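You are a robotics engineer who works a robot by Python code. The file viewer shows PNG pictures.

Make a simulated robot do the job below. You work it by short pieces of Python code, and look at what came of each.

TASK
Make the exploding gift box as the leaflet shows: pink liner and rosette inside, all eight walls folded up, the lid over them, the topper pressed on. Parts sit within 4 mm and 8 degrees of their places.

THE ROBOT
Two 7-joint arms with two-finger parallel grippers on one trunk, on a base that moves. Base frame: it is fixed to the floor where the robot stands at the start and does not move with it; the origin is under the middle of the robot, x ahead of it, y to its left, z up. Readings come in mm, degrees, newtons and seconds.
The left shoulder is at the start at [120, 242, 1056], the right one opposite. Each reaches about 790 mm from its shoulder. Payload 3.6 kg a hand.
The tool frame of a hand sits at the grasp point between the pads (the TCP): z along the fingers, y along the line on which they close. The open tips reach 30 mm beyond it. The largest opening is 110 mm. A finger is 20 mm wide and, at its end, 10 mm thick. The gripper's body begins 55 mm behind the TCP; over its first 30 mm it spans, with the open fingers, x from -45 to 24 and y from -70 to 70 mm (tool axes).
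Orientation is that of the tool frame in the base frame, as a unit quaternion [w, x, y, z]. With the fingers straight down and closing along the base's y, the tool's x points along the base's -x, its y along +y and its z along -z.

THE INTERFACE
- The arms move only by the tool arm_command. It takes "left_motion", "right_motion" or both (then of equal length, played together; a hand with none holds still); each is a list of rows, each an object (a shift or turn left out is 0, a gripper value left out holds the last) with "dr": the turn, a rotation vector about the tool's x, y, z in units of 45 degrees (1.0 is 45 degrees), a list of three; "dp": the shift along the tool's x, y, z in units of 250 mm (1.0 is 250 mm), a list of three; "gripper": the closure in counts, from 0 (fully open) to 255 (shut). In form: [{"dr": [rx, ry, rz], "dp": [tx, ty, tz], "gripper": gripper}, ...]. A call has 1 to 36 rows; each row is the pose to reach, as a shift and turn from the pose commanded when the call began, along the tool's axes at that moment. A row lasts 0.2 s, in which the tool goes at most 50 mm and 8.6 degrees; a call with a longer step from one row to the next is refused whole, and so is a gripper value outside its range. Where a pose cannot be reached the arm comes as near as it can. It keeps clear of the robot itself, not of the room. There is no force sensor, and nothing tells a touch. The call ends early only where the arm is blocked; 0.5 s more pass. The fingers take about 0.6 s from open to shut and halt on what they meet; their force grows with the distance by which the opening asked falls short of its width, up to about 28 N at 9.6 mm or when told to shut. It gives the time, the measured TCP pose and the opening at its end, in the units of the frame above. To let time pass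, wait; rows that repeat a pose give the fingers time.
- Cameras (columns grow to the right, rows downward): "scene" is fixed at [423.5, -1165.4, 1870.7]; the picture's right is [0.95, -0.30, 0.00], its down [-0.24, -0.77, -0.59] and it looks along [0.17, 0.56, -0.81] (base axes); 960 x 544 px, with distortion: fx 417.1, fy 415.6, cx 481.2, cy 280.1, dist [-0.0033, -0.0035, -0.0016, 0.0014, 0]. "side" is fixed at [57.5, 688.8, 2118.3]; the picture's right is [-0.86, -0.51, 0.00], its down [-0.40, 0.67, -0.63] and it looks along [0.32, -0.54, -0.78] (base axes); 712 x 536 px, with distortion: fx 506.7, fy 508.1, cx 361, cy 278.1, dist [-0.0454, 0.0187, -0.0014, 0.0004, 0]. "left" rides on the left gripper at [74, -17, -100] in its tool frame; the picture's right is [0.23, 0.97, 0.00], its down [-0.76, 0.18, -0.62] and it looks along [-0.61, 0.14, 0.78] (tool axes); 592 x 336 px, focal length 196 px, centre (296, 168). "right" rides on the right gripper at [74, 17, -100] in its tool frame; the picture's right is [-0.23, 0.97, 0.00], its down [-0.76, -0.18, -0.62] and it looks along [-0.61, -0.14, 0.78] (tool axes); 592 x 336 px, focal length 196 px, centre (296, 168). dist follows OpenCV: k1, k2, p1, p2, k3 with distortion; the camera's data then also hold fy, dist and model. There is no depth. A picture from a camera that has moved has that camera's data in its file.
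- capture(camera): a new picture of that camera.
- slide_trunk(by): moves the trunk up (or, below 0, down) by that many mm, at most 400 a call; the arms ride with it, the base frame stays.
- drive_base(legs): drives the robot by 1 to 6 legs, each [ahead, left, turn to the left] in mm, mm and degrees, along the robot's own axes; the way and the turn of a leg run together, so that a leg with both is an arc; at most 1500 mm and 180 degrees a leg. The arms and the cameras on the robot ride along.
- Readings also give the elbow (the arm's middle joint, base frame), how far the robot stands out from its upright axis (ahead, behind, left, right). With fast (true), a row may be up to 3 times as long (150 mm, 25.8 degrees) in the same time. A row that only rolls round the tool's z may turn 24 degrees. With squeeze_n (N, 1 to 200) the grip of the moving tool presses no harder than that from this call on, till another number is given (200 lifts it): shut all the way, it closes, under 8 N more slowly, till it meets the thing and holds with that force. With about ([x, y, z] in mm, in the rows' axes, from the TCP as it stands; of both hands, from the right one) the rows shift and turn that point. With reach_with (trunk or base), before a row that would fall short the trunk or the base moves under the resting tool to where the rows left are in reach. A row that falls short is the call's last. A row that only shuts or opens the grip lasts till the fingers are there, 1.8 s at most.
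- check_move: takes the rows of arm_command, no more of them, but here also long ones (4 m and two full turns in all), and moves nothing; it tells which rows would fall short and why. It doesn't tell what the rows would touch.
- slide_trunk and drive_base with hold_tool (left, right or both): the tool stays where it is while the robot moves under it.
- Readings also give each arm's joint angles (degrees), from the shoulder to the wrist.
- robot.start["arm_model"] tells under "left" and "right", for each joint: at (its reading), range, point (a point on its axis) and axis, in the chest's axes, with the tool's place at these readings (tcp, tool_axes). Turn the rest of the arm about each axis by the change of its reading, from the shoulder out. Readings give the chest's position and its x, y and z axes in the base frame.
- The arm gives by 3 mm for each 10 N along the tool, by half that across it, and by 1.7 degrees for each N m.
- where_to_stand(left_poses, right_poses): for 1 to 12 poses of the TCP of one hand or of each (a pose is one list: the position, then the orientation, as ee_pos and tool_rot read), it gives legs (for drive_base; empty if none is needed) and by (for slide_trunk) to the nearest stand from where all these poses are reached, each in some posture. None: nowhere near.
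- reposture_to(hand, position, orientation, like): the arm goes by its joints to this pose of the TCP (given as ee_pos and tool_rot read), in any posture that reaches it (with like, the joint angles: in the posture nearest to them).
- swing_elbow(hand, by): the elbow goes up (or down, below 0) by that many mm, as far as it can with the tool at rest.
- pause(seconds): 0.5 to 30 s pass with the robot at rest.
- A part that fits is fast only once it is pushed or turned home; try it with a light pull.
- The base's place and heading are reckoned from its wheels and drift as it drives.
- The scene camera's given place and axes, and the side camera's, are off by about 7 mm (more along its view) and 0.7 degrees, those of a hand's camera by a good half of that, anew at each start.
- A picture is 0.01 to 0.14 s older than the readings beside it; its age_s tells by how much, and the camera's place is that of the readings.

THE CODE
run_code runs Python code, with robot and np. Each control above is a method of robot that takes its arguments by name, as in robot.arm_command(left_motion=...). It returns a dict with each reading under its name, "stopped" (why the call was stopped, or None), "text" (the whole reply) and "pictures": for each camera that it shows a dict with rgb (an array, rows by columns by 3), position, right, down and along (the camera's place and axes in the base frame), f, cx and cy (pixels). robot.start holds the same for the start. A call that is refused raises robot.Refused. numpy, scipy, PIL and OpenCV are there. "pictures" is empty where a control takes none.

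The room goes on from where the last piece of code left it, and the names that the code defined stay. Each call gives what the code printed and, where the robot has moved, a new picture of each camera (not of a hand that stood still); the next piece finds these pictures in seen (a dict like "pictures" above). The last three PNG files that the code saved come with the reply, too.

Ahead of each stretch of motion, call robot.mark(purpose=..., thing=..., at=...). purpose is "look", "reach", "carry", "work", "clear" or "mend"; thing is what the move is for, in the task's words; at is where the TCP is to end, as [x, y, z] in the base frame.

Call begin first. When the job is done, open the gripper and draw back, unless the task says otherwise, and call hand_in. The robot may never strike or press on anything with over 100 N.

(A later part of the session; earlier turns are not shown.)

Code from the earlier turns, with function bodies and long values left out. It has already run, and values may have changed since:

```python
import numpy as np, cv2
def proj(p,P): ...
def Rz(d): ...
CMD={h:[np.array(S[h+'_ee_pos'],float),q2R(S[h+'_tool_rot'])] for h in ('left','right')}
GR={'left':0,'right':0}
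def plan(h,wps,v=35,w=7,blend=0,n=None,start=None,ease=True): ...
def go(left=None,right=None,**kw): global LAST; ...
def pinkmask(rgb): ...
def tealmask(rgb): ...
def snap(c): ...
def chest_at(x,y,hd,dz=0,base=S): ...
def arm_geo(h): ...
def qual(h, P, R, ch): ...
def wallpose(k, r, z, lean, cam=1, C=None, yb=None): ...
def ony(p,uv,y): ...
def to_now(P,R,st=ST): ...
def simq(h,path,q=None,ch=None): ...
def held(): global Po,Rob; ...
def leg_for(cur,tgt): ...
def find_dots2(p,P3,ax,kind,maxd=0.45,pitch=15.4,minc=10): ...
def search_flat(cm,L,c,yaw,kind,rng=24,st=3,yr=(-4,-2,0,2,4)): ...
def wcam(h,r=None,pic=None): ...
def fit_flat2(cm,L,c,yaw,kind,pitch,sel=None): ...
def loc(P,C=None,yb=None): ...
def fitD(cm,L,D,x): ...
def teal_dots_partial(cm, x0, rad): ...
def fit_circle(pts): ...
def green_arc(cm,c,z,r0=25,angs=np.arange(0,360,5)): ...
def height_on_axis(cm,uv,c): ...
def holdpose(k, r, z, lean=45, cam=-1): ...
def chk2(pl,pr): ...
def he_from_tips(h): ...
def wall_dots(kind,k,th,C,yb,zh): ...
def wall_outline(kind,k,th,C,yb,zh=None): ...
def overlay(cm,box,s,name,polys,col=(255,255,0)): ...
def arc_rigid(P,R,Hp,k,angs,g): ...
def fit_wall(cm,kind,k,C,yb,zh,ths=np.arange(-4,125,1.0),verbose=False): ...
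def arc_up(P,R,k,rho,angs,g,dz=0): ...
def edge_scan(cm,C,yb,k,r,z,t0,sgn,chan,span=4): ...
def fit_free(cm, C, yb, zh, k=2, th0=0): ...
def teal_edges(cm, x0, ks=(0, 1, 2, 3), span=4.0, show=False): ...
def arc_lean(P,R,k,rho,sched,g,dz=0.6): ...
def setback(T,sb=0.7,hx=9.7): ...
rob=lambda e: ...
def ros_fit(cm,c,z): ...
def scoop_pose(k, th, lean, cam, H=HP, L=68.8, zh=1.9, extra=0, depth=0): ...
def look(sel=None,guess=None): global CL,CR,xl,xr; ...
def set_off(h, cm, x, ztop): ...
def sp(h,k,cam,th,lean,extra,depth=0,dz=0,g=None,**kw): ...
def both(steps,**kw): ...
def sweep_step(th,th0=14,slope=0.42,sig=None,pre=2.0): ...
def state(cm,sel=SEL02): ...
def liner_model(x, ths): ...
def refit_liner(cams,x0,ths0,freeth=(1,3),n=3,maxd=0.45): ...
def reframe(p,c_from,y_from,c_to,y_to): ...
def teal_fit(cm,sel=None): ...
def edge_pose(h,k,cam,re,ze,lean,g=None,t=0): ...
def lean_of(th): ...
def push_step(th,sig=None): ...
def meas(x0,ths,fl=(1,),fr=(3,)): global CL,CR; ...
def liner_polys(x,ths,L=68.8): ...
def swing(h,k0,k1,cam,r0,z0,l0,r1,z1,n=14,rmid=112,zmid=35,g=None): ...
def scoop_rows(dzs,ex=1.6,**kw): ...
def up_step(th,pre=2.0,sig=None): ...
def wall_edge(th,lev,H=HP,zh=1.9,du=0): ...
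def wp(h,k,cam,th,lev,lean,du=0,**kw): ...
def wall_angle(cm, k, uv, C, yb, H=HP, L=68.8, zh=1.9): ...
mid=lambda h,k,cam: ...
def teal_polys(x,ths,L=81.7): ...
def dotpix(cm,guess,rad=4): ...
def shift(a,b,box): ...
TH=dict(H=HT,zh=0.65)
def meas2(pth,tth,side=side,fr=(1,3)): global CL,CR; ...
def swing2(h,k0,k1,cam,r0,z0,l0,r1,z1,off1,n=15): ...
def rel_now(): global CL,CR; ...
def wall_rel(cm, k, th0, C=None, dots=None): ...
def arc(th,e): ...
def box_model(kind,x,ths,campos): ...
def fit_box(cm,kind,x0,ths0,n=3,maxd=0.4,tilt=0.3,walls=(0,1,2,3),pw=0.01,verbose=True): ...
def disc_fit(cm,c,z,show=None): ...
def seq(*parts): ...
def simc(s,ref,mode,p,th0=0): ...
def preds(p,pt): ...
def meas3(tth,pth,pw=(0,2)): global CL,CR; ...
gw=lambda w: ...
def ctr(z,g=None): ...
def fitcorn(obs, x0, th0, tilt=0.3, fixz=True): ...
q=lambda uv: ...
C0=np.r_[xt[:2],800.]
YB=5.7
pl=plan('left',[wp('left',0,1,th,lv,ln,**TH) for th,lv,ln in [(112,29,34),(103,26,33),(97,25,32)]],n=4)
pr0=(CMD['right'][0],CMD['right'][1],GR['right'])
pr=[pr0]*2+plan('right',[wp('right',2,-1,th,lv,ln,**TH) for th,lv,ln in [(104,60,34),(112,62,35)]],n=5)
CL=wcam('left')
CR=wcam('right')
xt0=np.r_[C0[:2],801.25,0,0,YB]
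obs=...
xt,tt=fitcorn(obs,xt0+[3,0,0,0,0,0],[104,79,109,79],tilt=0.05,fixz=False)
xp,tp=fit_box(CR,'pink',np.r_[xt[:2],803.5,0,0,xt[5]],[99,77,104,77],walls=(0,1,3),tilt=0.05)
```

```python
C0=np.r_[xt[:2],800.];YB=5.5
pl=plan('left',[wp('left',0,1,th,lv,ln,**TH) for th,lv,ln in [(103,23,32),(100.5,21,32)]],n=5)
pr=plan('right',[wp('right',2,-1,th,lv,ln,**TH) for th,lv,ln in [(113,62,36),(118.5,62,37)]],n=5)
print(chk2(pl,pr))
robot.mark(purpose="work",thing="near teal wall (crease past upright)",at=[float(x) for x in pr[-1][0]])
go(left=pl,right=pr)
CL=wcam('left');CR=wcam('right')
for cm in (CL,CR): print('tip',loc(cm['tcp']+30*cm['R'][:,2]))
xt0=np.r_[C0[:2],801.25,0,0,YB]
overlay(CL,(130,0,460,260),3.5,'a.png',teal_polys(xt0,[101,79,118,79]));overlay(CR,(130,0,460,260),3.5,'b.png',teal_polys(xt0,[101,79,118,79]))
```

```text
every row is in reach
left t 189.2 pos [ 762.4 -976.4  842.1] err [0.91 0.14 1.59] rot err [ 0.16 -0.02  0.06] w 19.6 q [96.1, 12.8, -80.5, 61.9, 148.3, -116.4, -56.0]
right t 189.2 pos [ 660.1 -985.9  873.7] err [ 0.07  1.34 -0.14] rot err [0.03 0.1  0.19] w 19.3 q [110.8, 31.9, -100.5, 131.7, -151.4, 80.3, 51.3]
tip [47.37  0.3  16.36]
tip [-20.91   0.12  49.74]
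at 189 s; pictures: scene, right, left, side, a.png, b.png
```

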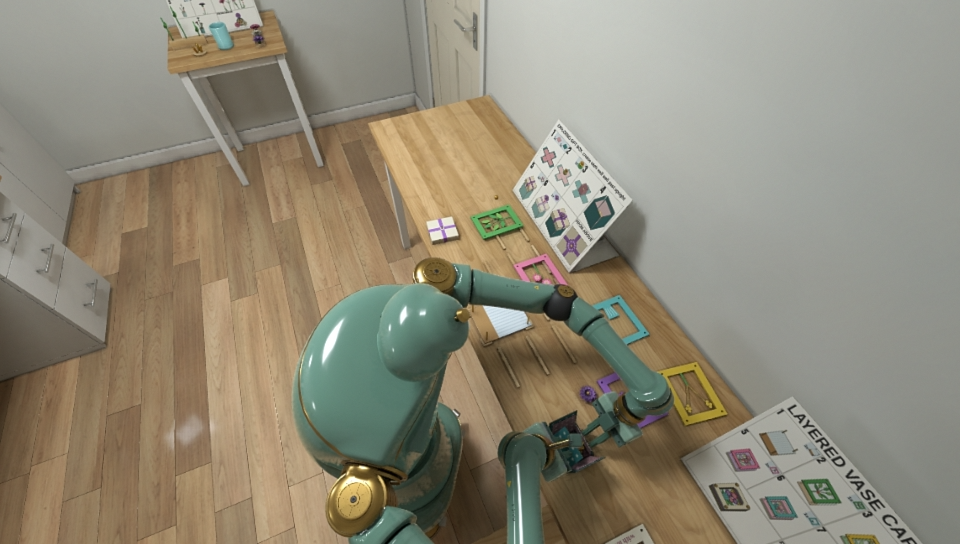

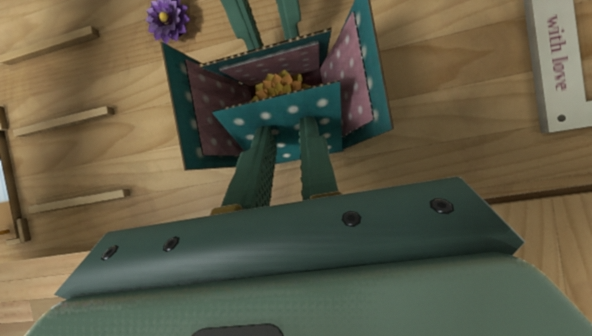

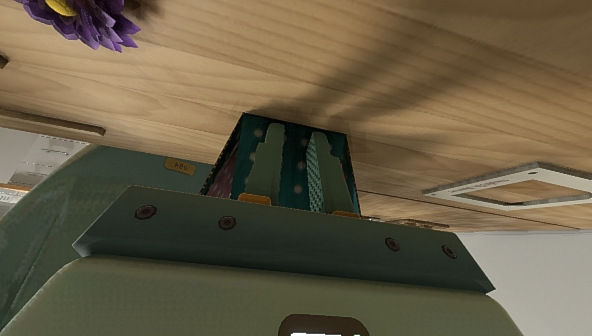

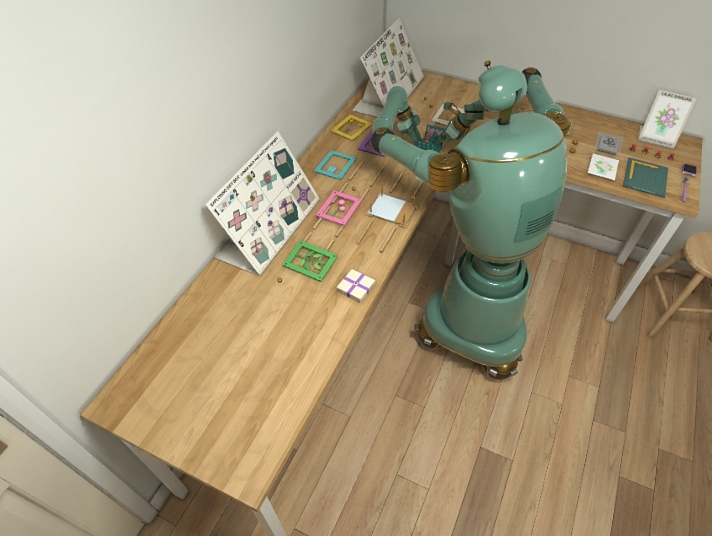

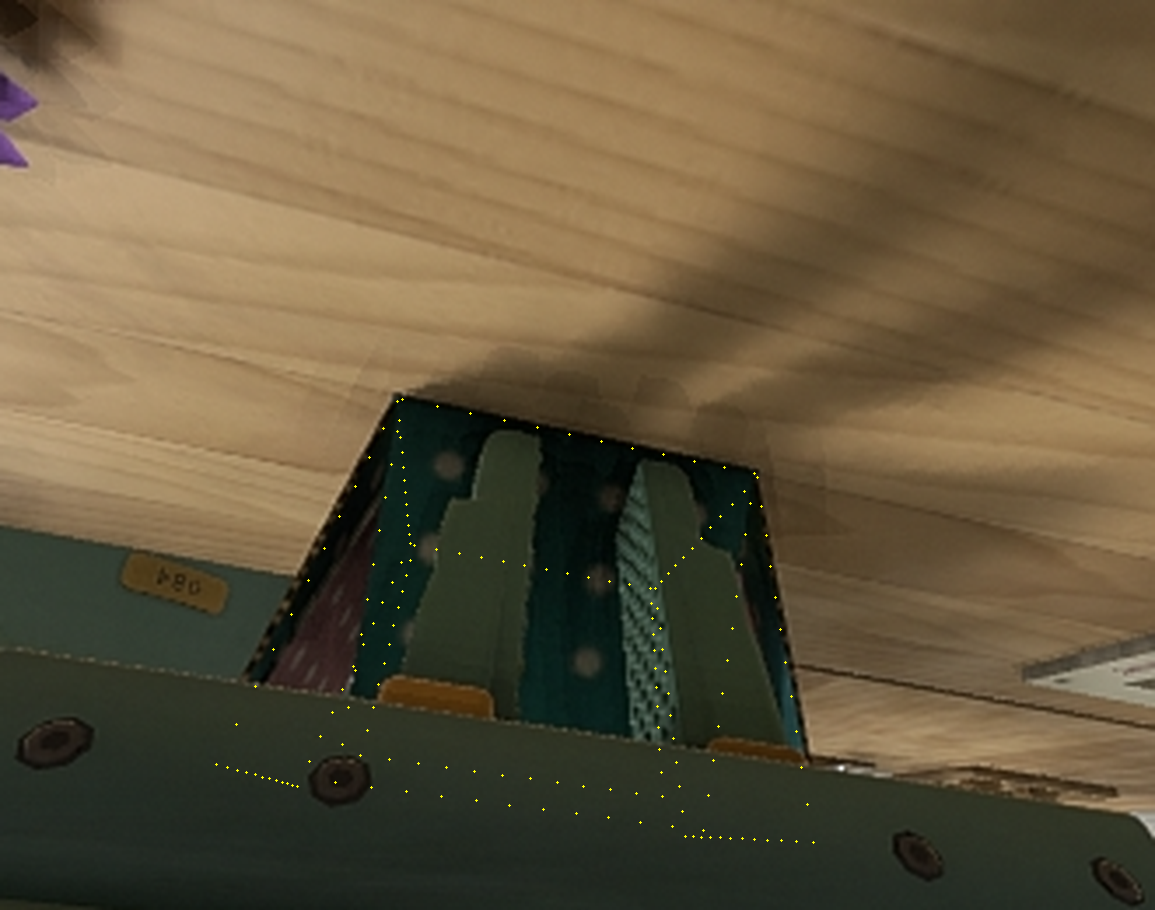

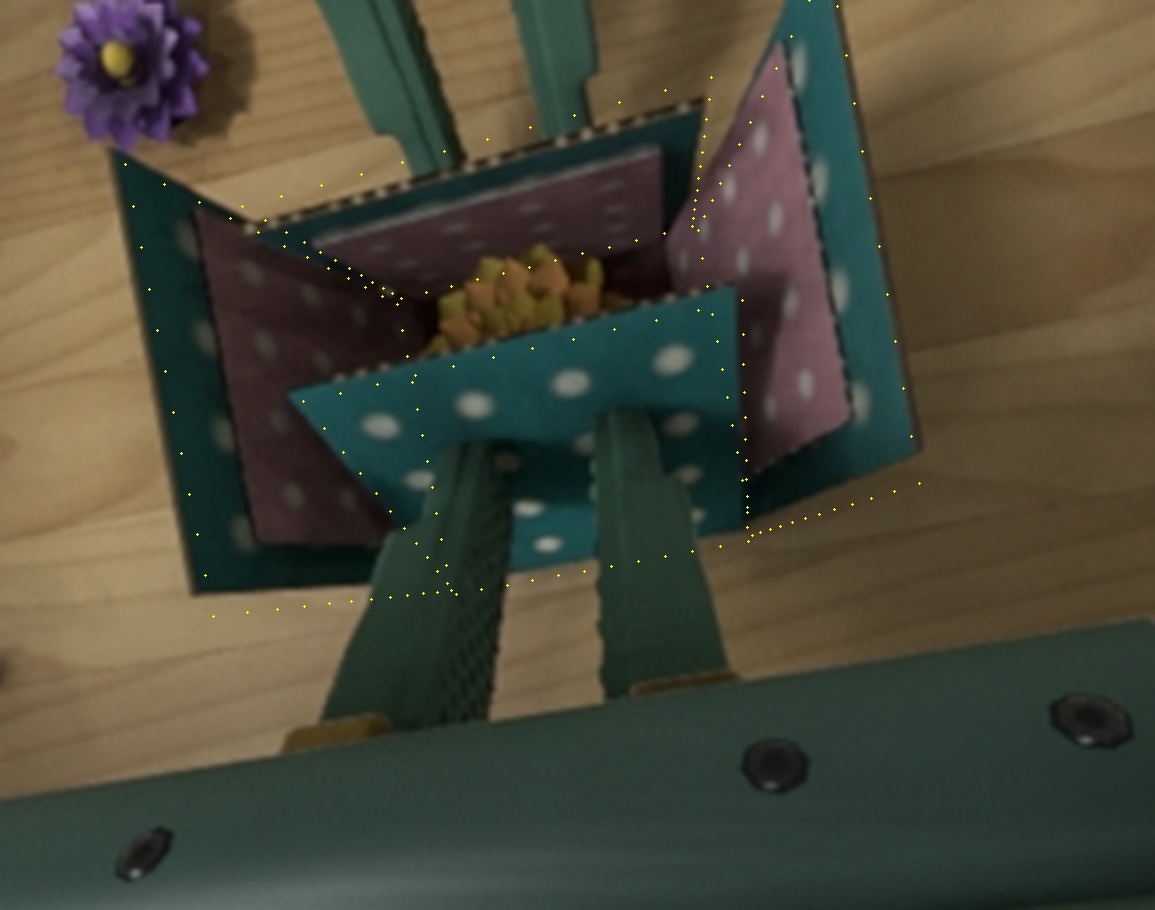

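```python
obs=[(CL,0,3,q((398,393))),(CL,0,0,q((757,470))),
     (CR,0,2,q((246,228))),(CR,0,1,q((705,100))),
     (CR,1,1,q((108,148))),(CR,1,2,q((193,595))),
     (CR,2,1,q((290,395))),(CR,2,2,q((735,284))),(CR,3,1,q((919,451))),(CR,2,3,q((746,529)))]
xt,tt=fitcorn(obs,xt0+[2,0,0,0,0,0],[106,79,115,79],tilt=0.05,fixz=False)
xp,tp=fit_box(CR,'pink',np.r_[xt[:2],803.5,xt[3],xt[4],xt[5]],[101,74,110,74],walls=(0,1,3),tilt=0.05)
print(loc(xp[:3]))
overlay(CR,(130,0,430,180),4,'b.png',teal_polys(xt,tt)+liner_polys(xp,tp))
```

```text
loc [2.82 0.43 2.3 ] tilt [-0.6  0.9] yaw 5.82 ths [106.   78.  115.8  78.4] res [0.5 0.2 0.9 0.5 0.2 0.4 0.4 0.4 0.1 0.1]
pink [ 704.46 -981.05  803.1    -0.28    0.89    5.7 ] [103.4  73.2 110.   72.7] n [10, 5, 0, 9] res 0.1
[5.42 1.43 3.1 ]
at 189 s; pictures: b.png
```

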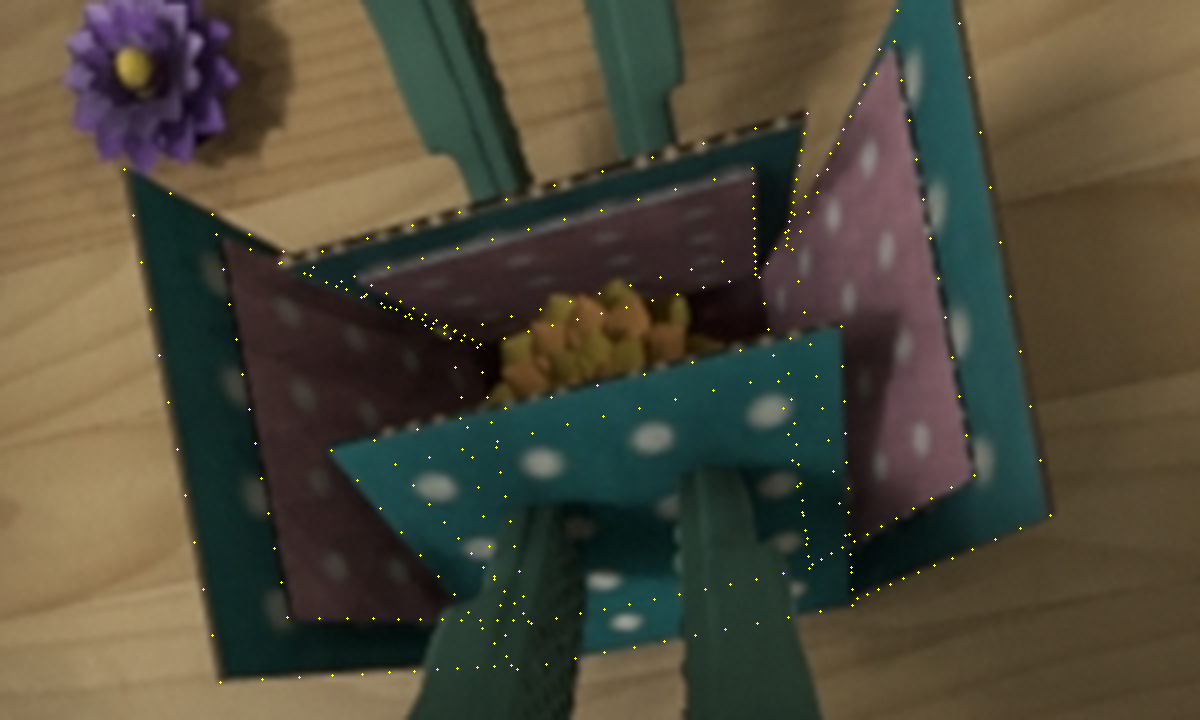

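```python
LAST=robot.pause(seconds=3.0)
CL0,CR0=CL,CR
CL=wcam('left');CR=wcam('right')
xp,tp=fit_box(CR,'pink',xp,tp,walls=(0,1,3),tilt=0.05)
print(loc(xp[:3]))
overlay(CR,(130,0,430,180),4,'b.png',teal_polys(xt,tt)+liner_polys(xp,tp))
```

```text
pink [ 704.18 -981.28  803.07   -0.3     1.11    5.73] [103.   73.1 110.   72.7] n [10, 5, 0, 9] res 0.11
[5.12 1.23 3.07]
at 192 s; pictures: scene, side, b.png
```

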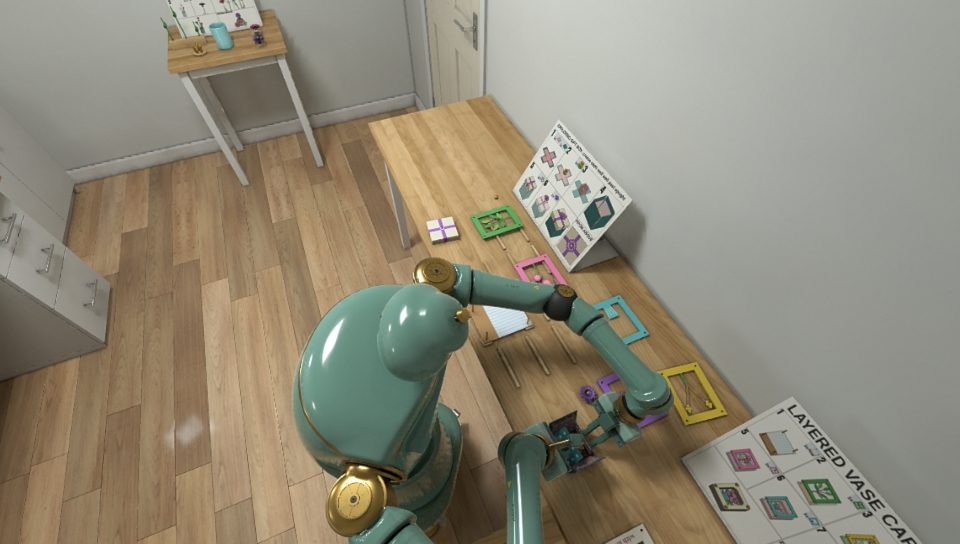

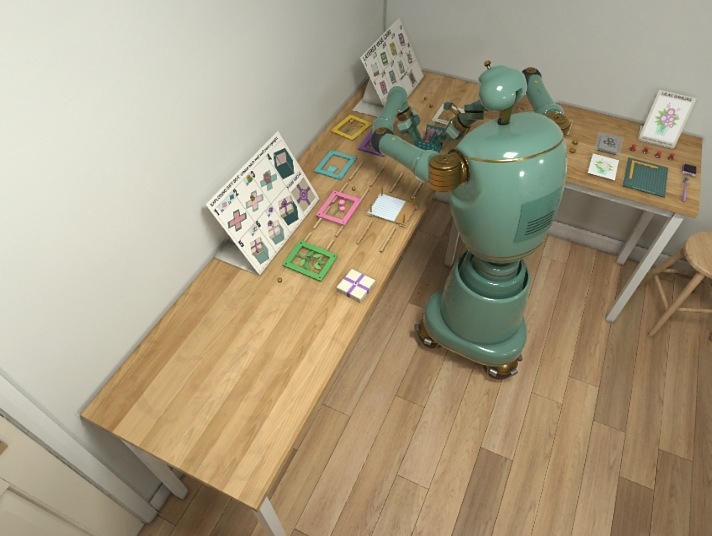

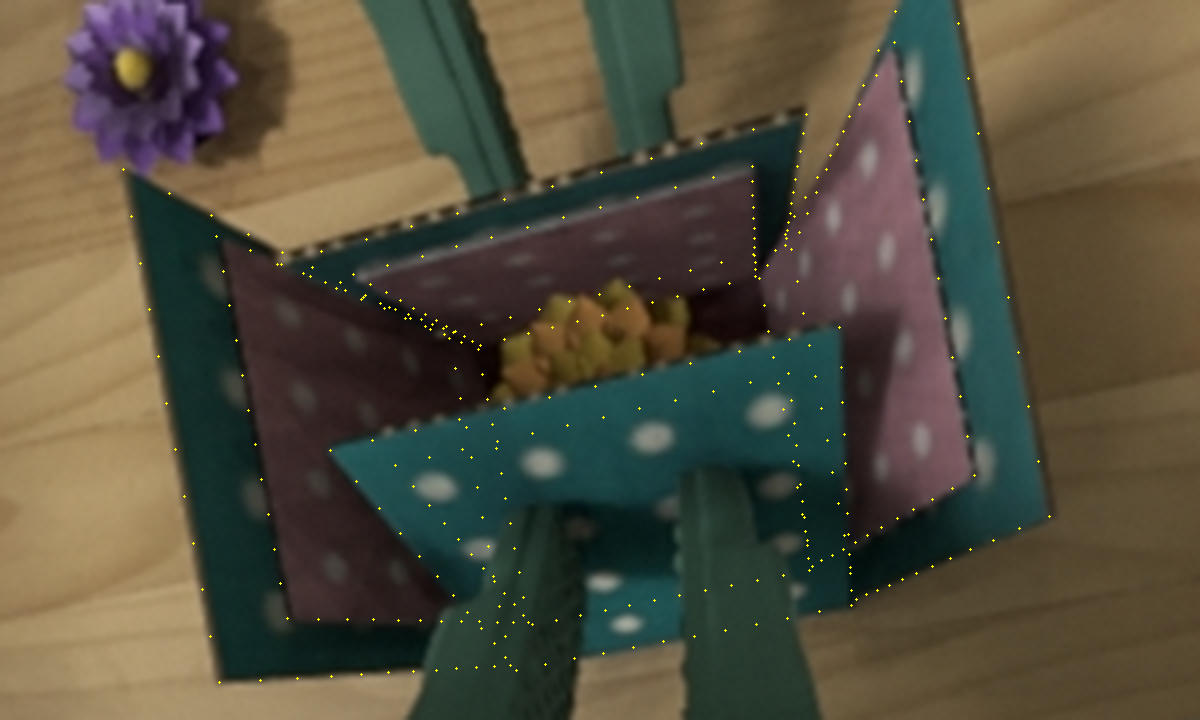

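```python
C0=np.r_[xt[:2],800.]+Rz(YB)@[-0.3,0,0];YB=5.8
pl=plan('left',[wp('left',0,1,th,lv,ln,**TH) for th,lv,ln in [(104,30,32),(105,45,32),(107.5,56,32),(110,60,32)]],n=7)
pr=plan('right',[wp('right',2,-1,th,lv,ln,**TH) for th,lv,ln in [(111,60,35),(106,55,32),(103,50,30)]],n=6)
print(chk2(pl,pr))
robot.mark(purpose="work",thing="far and near teal walls (centre the liner and rosette)",at=[float(x) for x in pl[-1][0]])
go(left=pl,right=pr)
CL=wcam('left');CR=wcam('right')
for cm in (CL,CR): print('tip',loc(cm['tcp']+30*cm['R'][:,2]))
xt0=np.r_[C0[:2],801.25,0,0,YB]
xp,tp=fit_box(CR,'pink',np.r_[C0[:2],802.5,0,0,YB],[105,76,98,76],walls=(0,1,3),tilt=0.1);print(loc(xp[:3]))
overlay(CL,(130,0,460,260),3.5,'a.png',teal_polys(xt0,[110,79,103,79]));overlay(CR,(130,0,460,260),3.5,'b.png',teal_polys(xt0,[110,79,103,79]))
```

```text
every row is in reach
left t 193.9 pos [ 746.1 -976.6  876.5] err [-1.19  0.63  0.16] rot err [ 0.16 -0.02 -0.24] w 19.5 q [99.1, 13.9, -80.5, 67.2, 151.5, -116.8, -50.6]
right t 193.9 pos [ 646.8 -987.8  870.6] err [ 0.19  0.59 -0.33] rot err [ 0.15  0.07 -0.18] w 19.5 q [112.9, 31.1, -100.7, 130.5, -142.4, 81.5, 47.9]
tip [28.46  0.67 51.39]
tip [-40.6   -0.13  45.59]
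pink [ 697.25 -982.77  808.97   -1.97   -2.36    5.64] [100.9  80.2  98.   75.4] n [9, 3, 0, 8] res 0.2
[-4.44  0.    8.97]
at 194 s; pictures: scene, right, left, side, a.png, b.png
```

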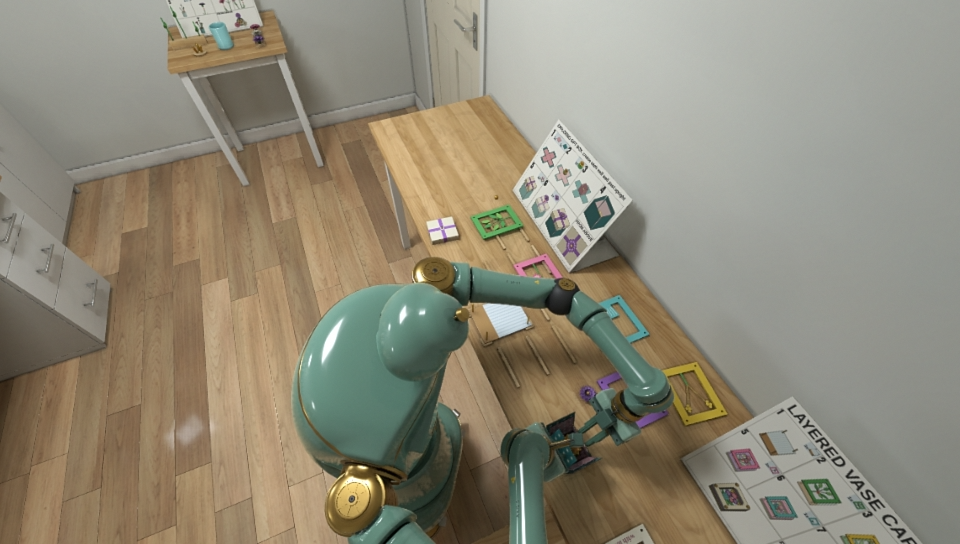

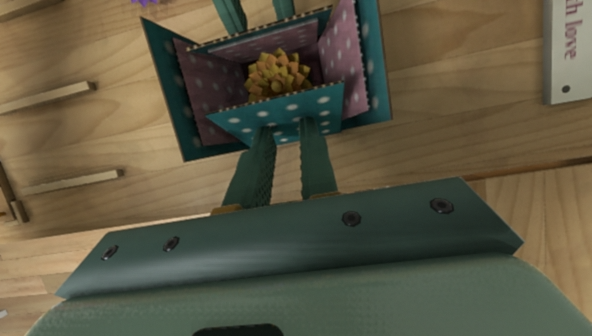

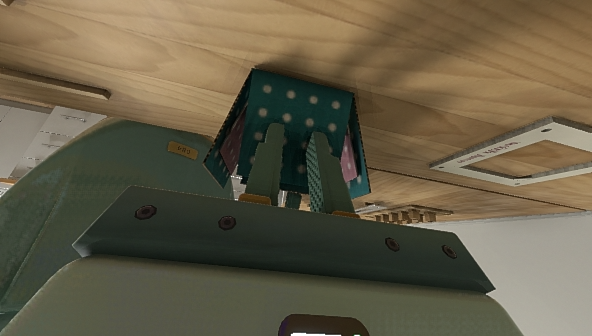

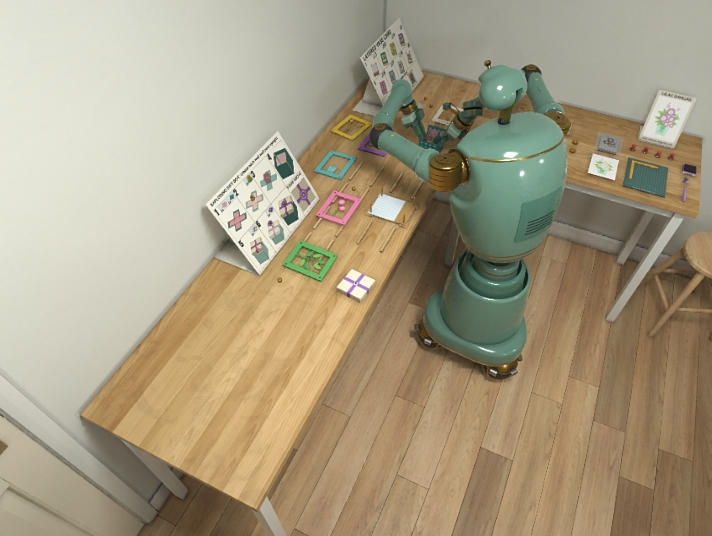

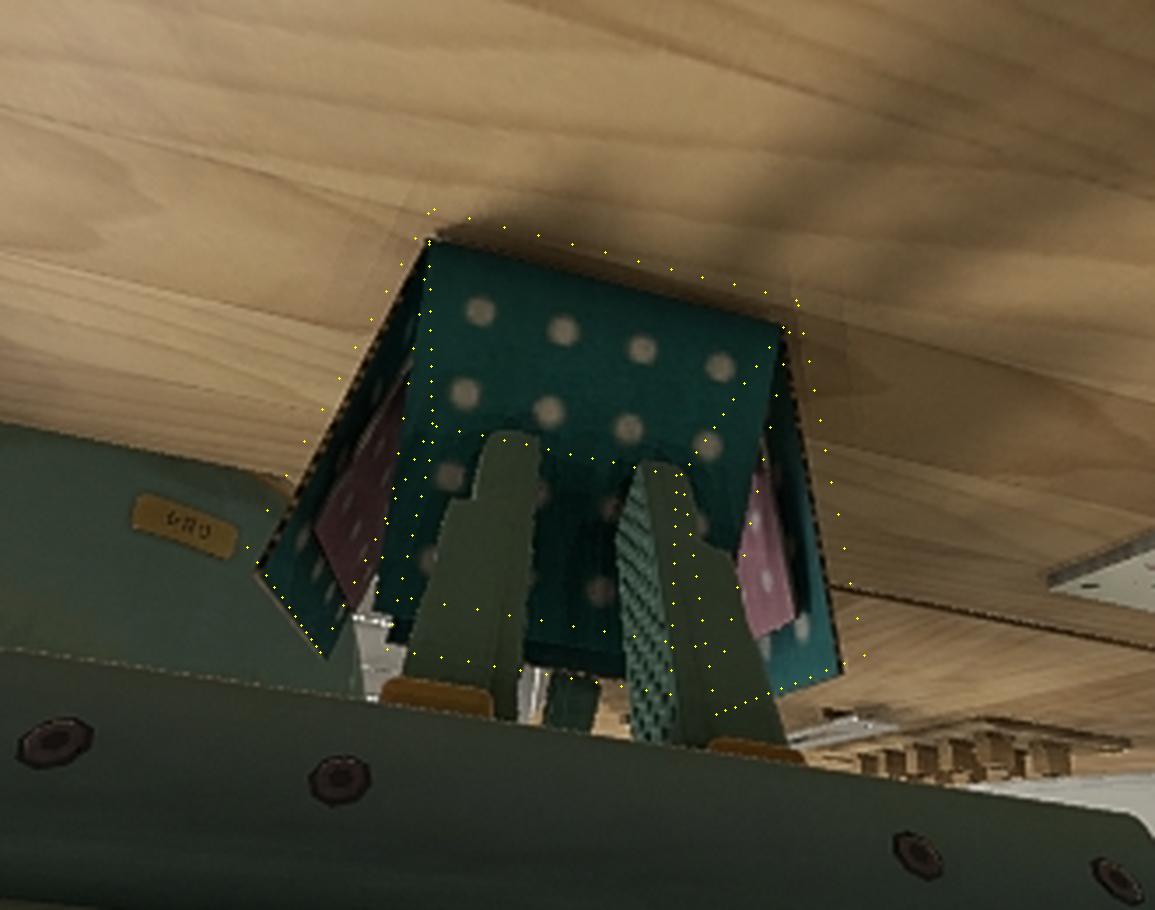

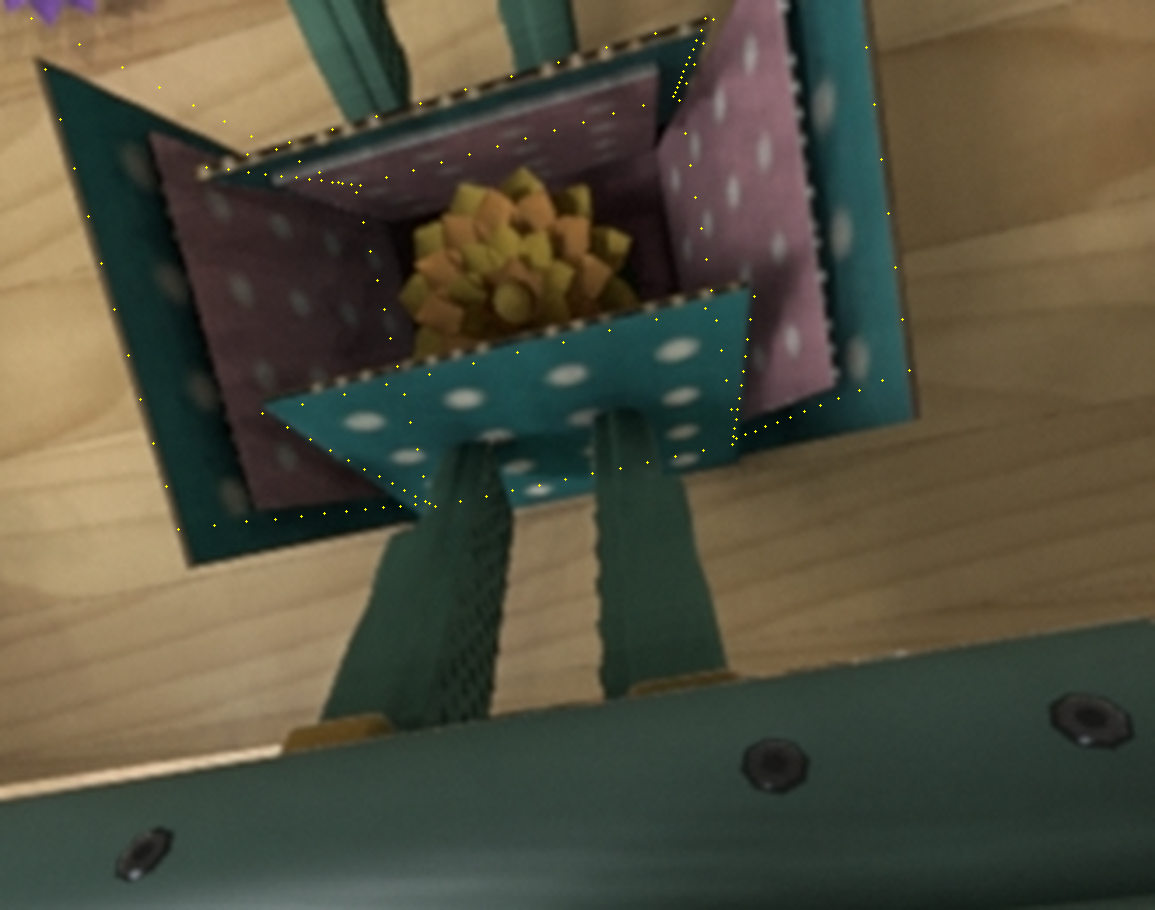

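```python
obs=[(CL,0,3,q((428,238))),(CL,0,0,q((783,325))),(CL,3,2,q((256,571))),(CL,3,1,q((326,657))),(CL,1,1,q((843,675))),
     (CR,0,2,q((199,173))),(CR,0,1,q((711,20))),
     (CR,1,1,q((37,60))),(CR,1,2,q((190,567))),
     (CR,2,1,q((264,405))),(CR,2,2,q((749,286))),(CR,3,1,q((917,418))),(CR,2,3,q((737,460)))]
for cm,k,i,uv in obs: print(k,i,np.round(uv,1),proj(cm,teal_polys(xt0+[-4,0,3,0,-3,0],[104,79,110,79])[k][i][None]).round(1))
```

```text
0 3 [251.9  67.6] [[251.9  68.7]]
0 0 [353.4  92.5] [[354.  94.]]
3 2 [202.8 162.8] [[369.1 196.2]]
3 1 [222.8 187.4] [[330.6 205.7]]
1 1 [370.5 192.5] [[200.1 167.2]]
0 2 [186.5  49.1] [[179.1  42. ]]
0 1 [332.8   5.4] [[330.4  -4.6]]
1 1 [140.2  16.8] [[133.9  17. ]]
1 2 [183.9 161.6] [[182.4 164.6]]
2 1 [205.1 115.4] [[203.2 115.3]]
2 2 [343.6  81.4] [[342.7  81.5]]
3 1 [391.6 119.1] [[390.6 121.9]]
2 3 [340.2 131.1] [[339.2 130.8]]
at 194 s; pictures: none, as the robot has not moved
```

```python
obs=[(CL,0,3,q((428,238))),(CL,0,0,q((783,325))),(CL,1,1,q((256,571))),(CL,1,2,q((326,657))),(CL,3,2,q((843,675))),
     (CR,0,2,q((199,173))),(CR,0,1,q((711,20))),
     (CR,1,1,q((37,60))),(CR,1,2,q((190,567))),
     (CR,2,1,q((264,405))),(CR,2,2,q((749,286))),(CR,3,1,q((917,418))),(CR,2,3,q((737,460)))]
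xt,tt=fitcorn(obs,xt0+[-4,0,3,0,-3,0],[104,79,110,79],tilt=0.02,fixz=False)
xp,tp=fit_box(CR,'pink',np.r_[xt[:2],xt[2]+1.25,xt[3],xt[4],xt[5]],[101,77,104,77],walls=(0,1,3),tilt=0.02)
print(loc(xp[:3]))
overlay(CL,(130,0,460,260),3.5,'a.png',teal_polys(xt,tt));overlay(CR,(130,0,430,180),4,'b.png',teal_polys(xt,tt)+liner_polys(xp,tp))
```

```text
loc [-5.17 -0.32  2.57] tilt [-0.2 -1.2] yaw 5.84 ths [106.7  79.4 109.1  79.1] res [1.8 0.9 0.2 0.6 0.5 0.6 0.5 0.3 0.5 0.2 0.3 0.2 0.9]
pink [ 697.86 -982.46  803.24   -0.52   -0.83    5.39] [103.3  75.6 104.   75.3] n [10, 3, 0, 8] res 0.09
[-3.79  0.25  3.24]
at 194 s; pictures: a.png, b.png
```

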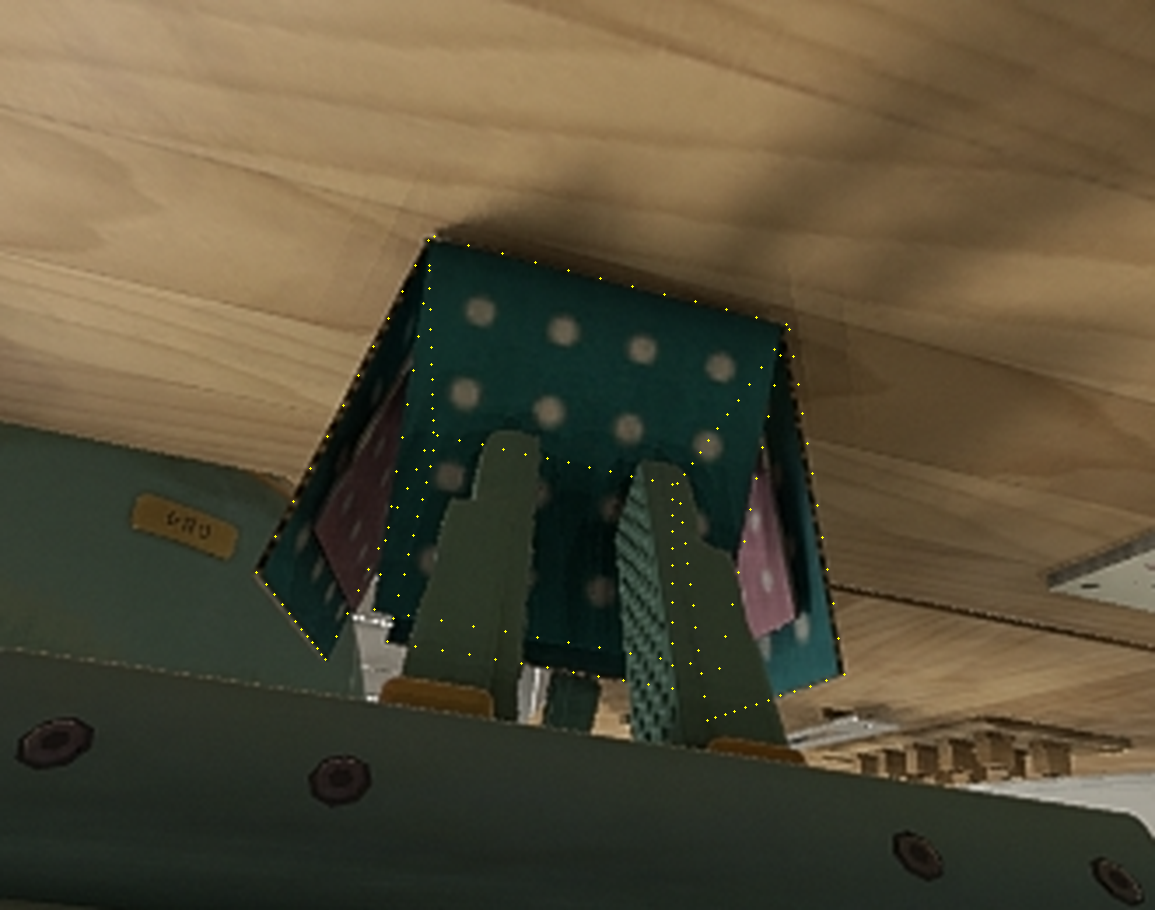

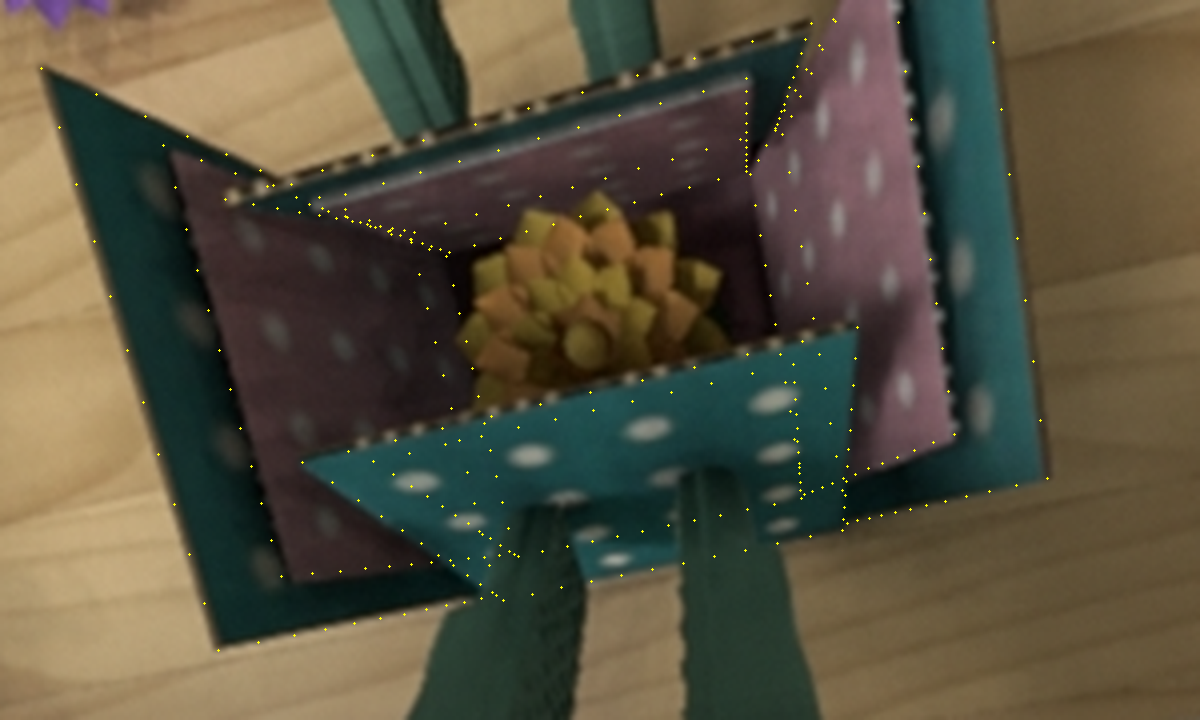

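```python
C0=np.r_[xt[:2],800.];YB=5.8
pr=plan('right',[wp('right',2,-1,th,lv,ln,**TH) for th,lv,ln in [(106,43,29),(103.5,36,28)]],n=4)
pl=plan('left',[wp('left',0,1,th,lv,ln,**TH) for th,lv,ln in [(108.5,59,32),(112,59,32)]],n=5)
print(chk2(pl,pr))
robot.mark(purpose="work",thing="far and near teal walls (centre the liner and rosette)",at=[float(x) for x in pl[-1][0]])
go(left=pl,right=pr)
CL=wcam('left');CR=wcam('right')
for cm in (CL,CR): print('tip',loc(cm['tcp']+30*cm['R'][:,2]))
xt0=np.r_[C0[:2],801.25,0,0,YB]
xp,tp=fit_box(CR,'pink',np.r_[C0[:2],803.5,0,-1,YB],[106,75.5,99,75.5],walls=(0,1,3),tilt=0.1);print(loc(xp[:3]))
overlay(CL,(130,0,460,260),3.5,'a.png',teal_polys(xt0,[111,79,103,79]));overlay(CR,(130,0,460,260),3.5,'b.png',teal_polys(xt0,[111,79,103,79]))
```

```text
every row is in reach
left t 195.1 pos [ 740.7 -979.1  874.9] err [ 0.1  -0.87  0.22] rot err [ 0.27 -0.02 -0.27] w 19.8 q [98.8, 13.7, -80.5, 67.9, 151.0, -116.1, -50.2]
right t 195.1 pos [ 640.9 -989.6  857.9] err [ 1.48 -0.16 -0.13] rot err [-0.07 -0.27 -0.27] w 19.5 q [111.8, 31.0, -102.0, 130.6, -142.9, 81.9, 47.8]
tip [28.84 -0.54 49.42]
tip [-42.3   -0.82  31.76]
pink [ 694.9  -983.52  803.02   -0.37    0.27    5.3 ] [106.2  75.1  99.   75.1] n [9, 5, 0, 6] res 0.11
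[-1.68 -0.18  3.02]
at 195 s; pictures: scene, right, left, side, a.png, b.png
```

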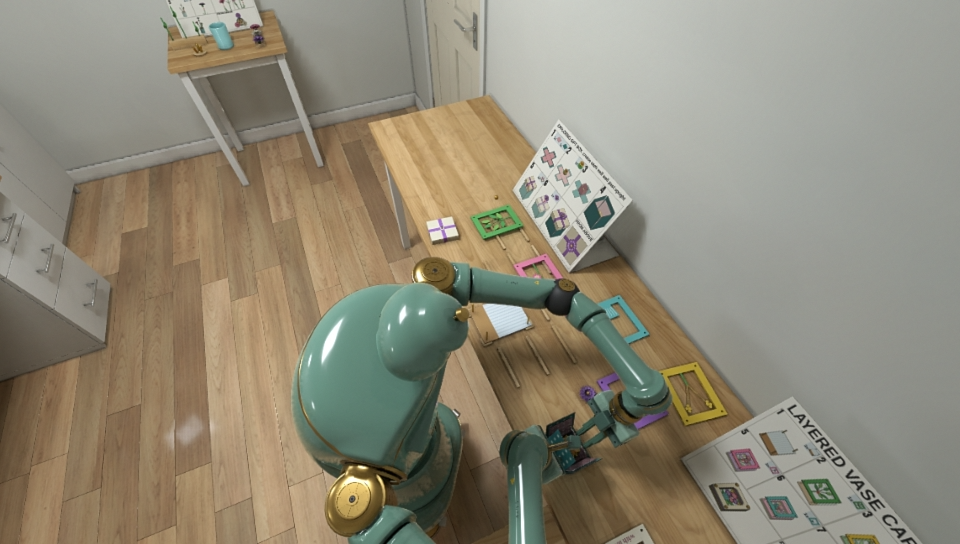

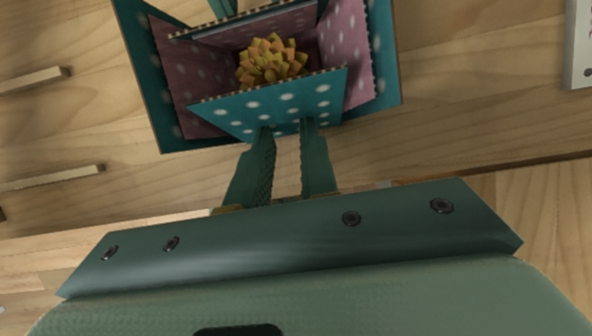

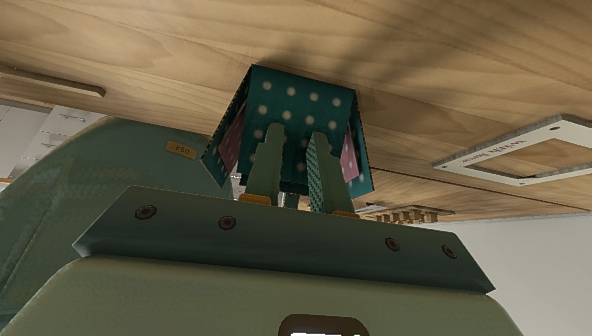

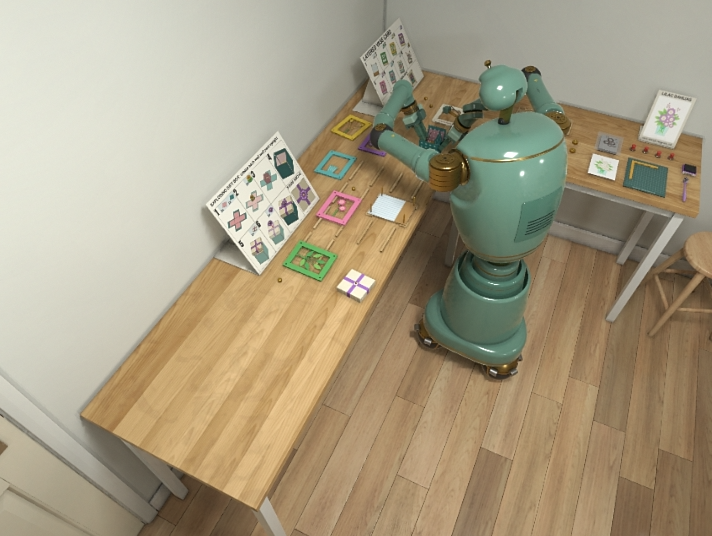

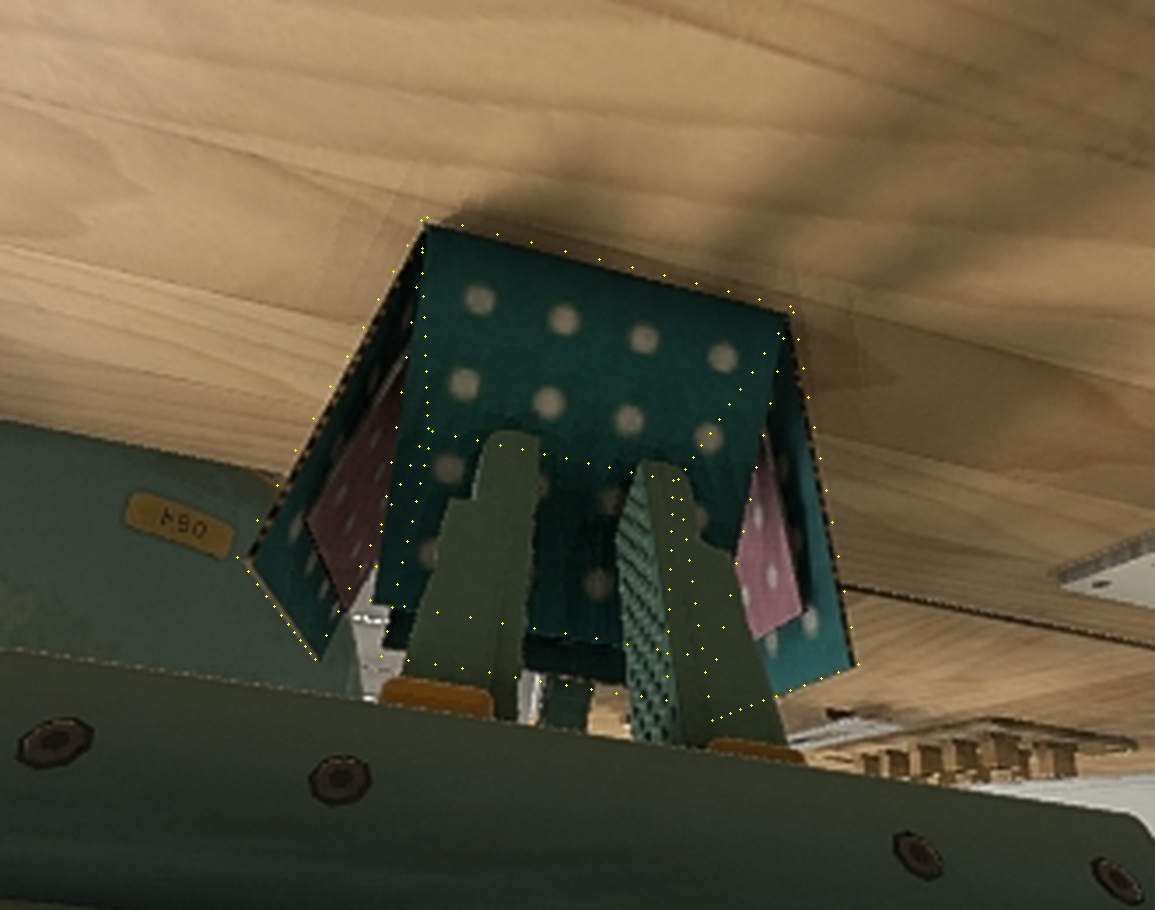

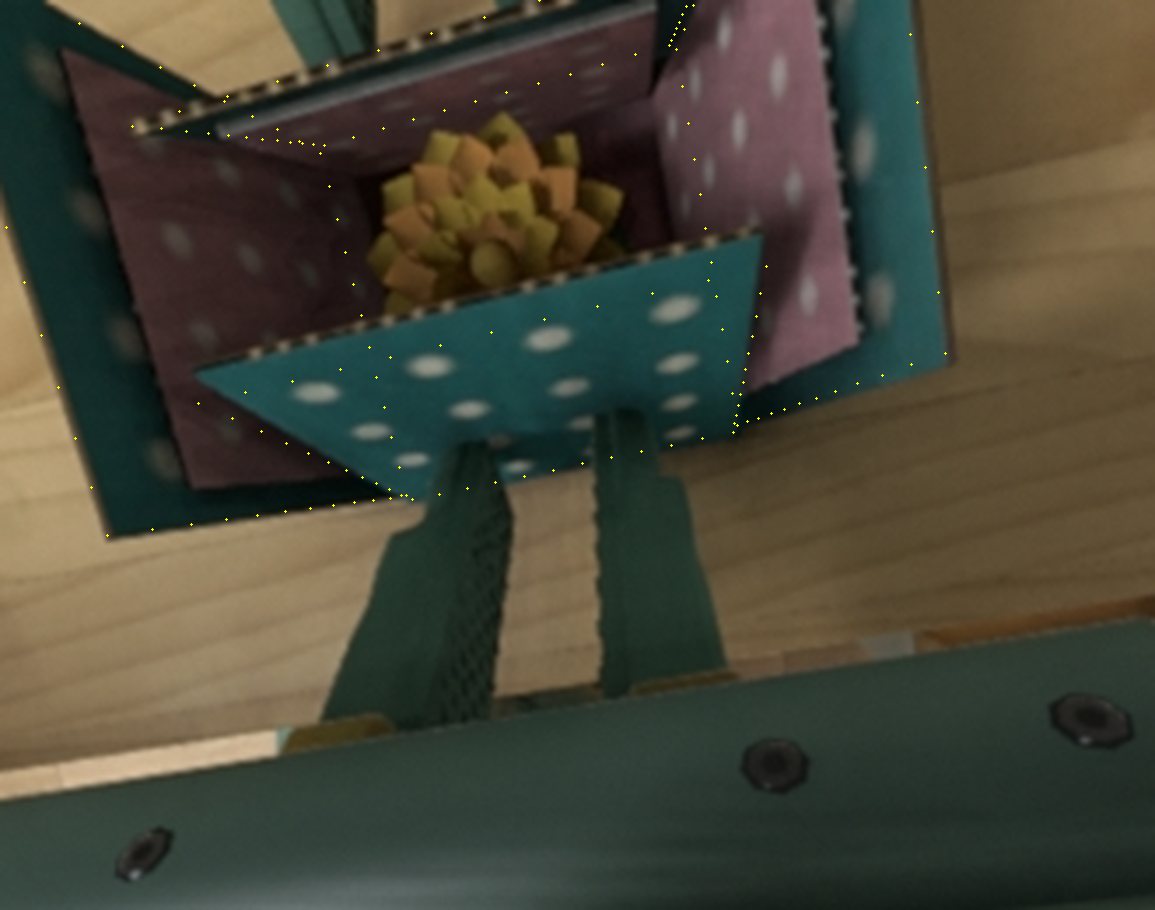

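```python
obs=[(CL,0,3,q((425,225))),(CL,0,0,q((790,315))),(CL,1,1,q((246,562))),(CL,1,2,q((317,658))),(CL,3,2,q((853,668))),
     (CR,0,2,q((133,127))),(CR,1,2,q((108,540))),
     (CR,2,1,q((194,373))),(CR,2,2,q((762,231))),(CR,3,1,q((955,362))),(CR,2,3,q((735,434)))]
xt,tt=fitcorn(obs,xt0+[-1,0,0,0,0,0],[111,79,105,79],tilt=0.05,fixz=False)
print(loc(xp[:3]),xp[5])
overlay(CR,(130,0,430,180),4,'b.png',teal_polys(xt,tt)+liner_polys(xp,tp))
```

```text
loc [-1.39 -0.5   1.92] tilt [-0.2  0.2] yaw 5.62 ths [110.7  79.4 106.8  78.8] res [1.3 0.4 0.7 1.3 1.3 0.2 0.4 0.3 0.3 0.5 1. ]
[-1.68 -0.18  3.02] 5.304197417136818
at 195 s; pictures: b.png
```

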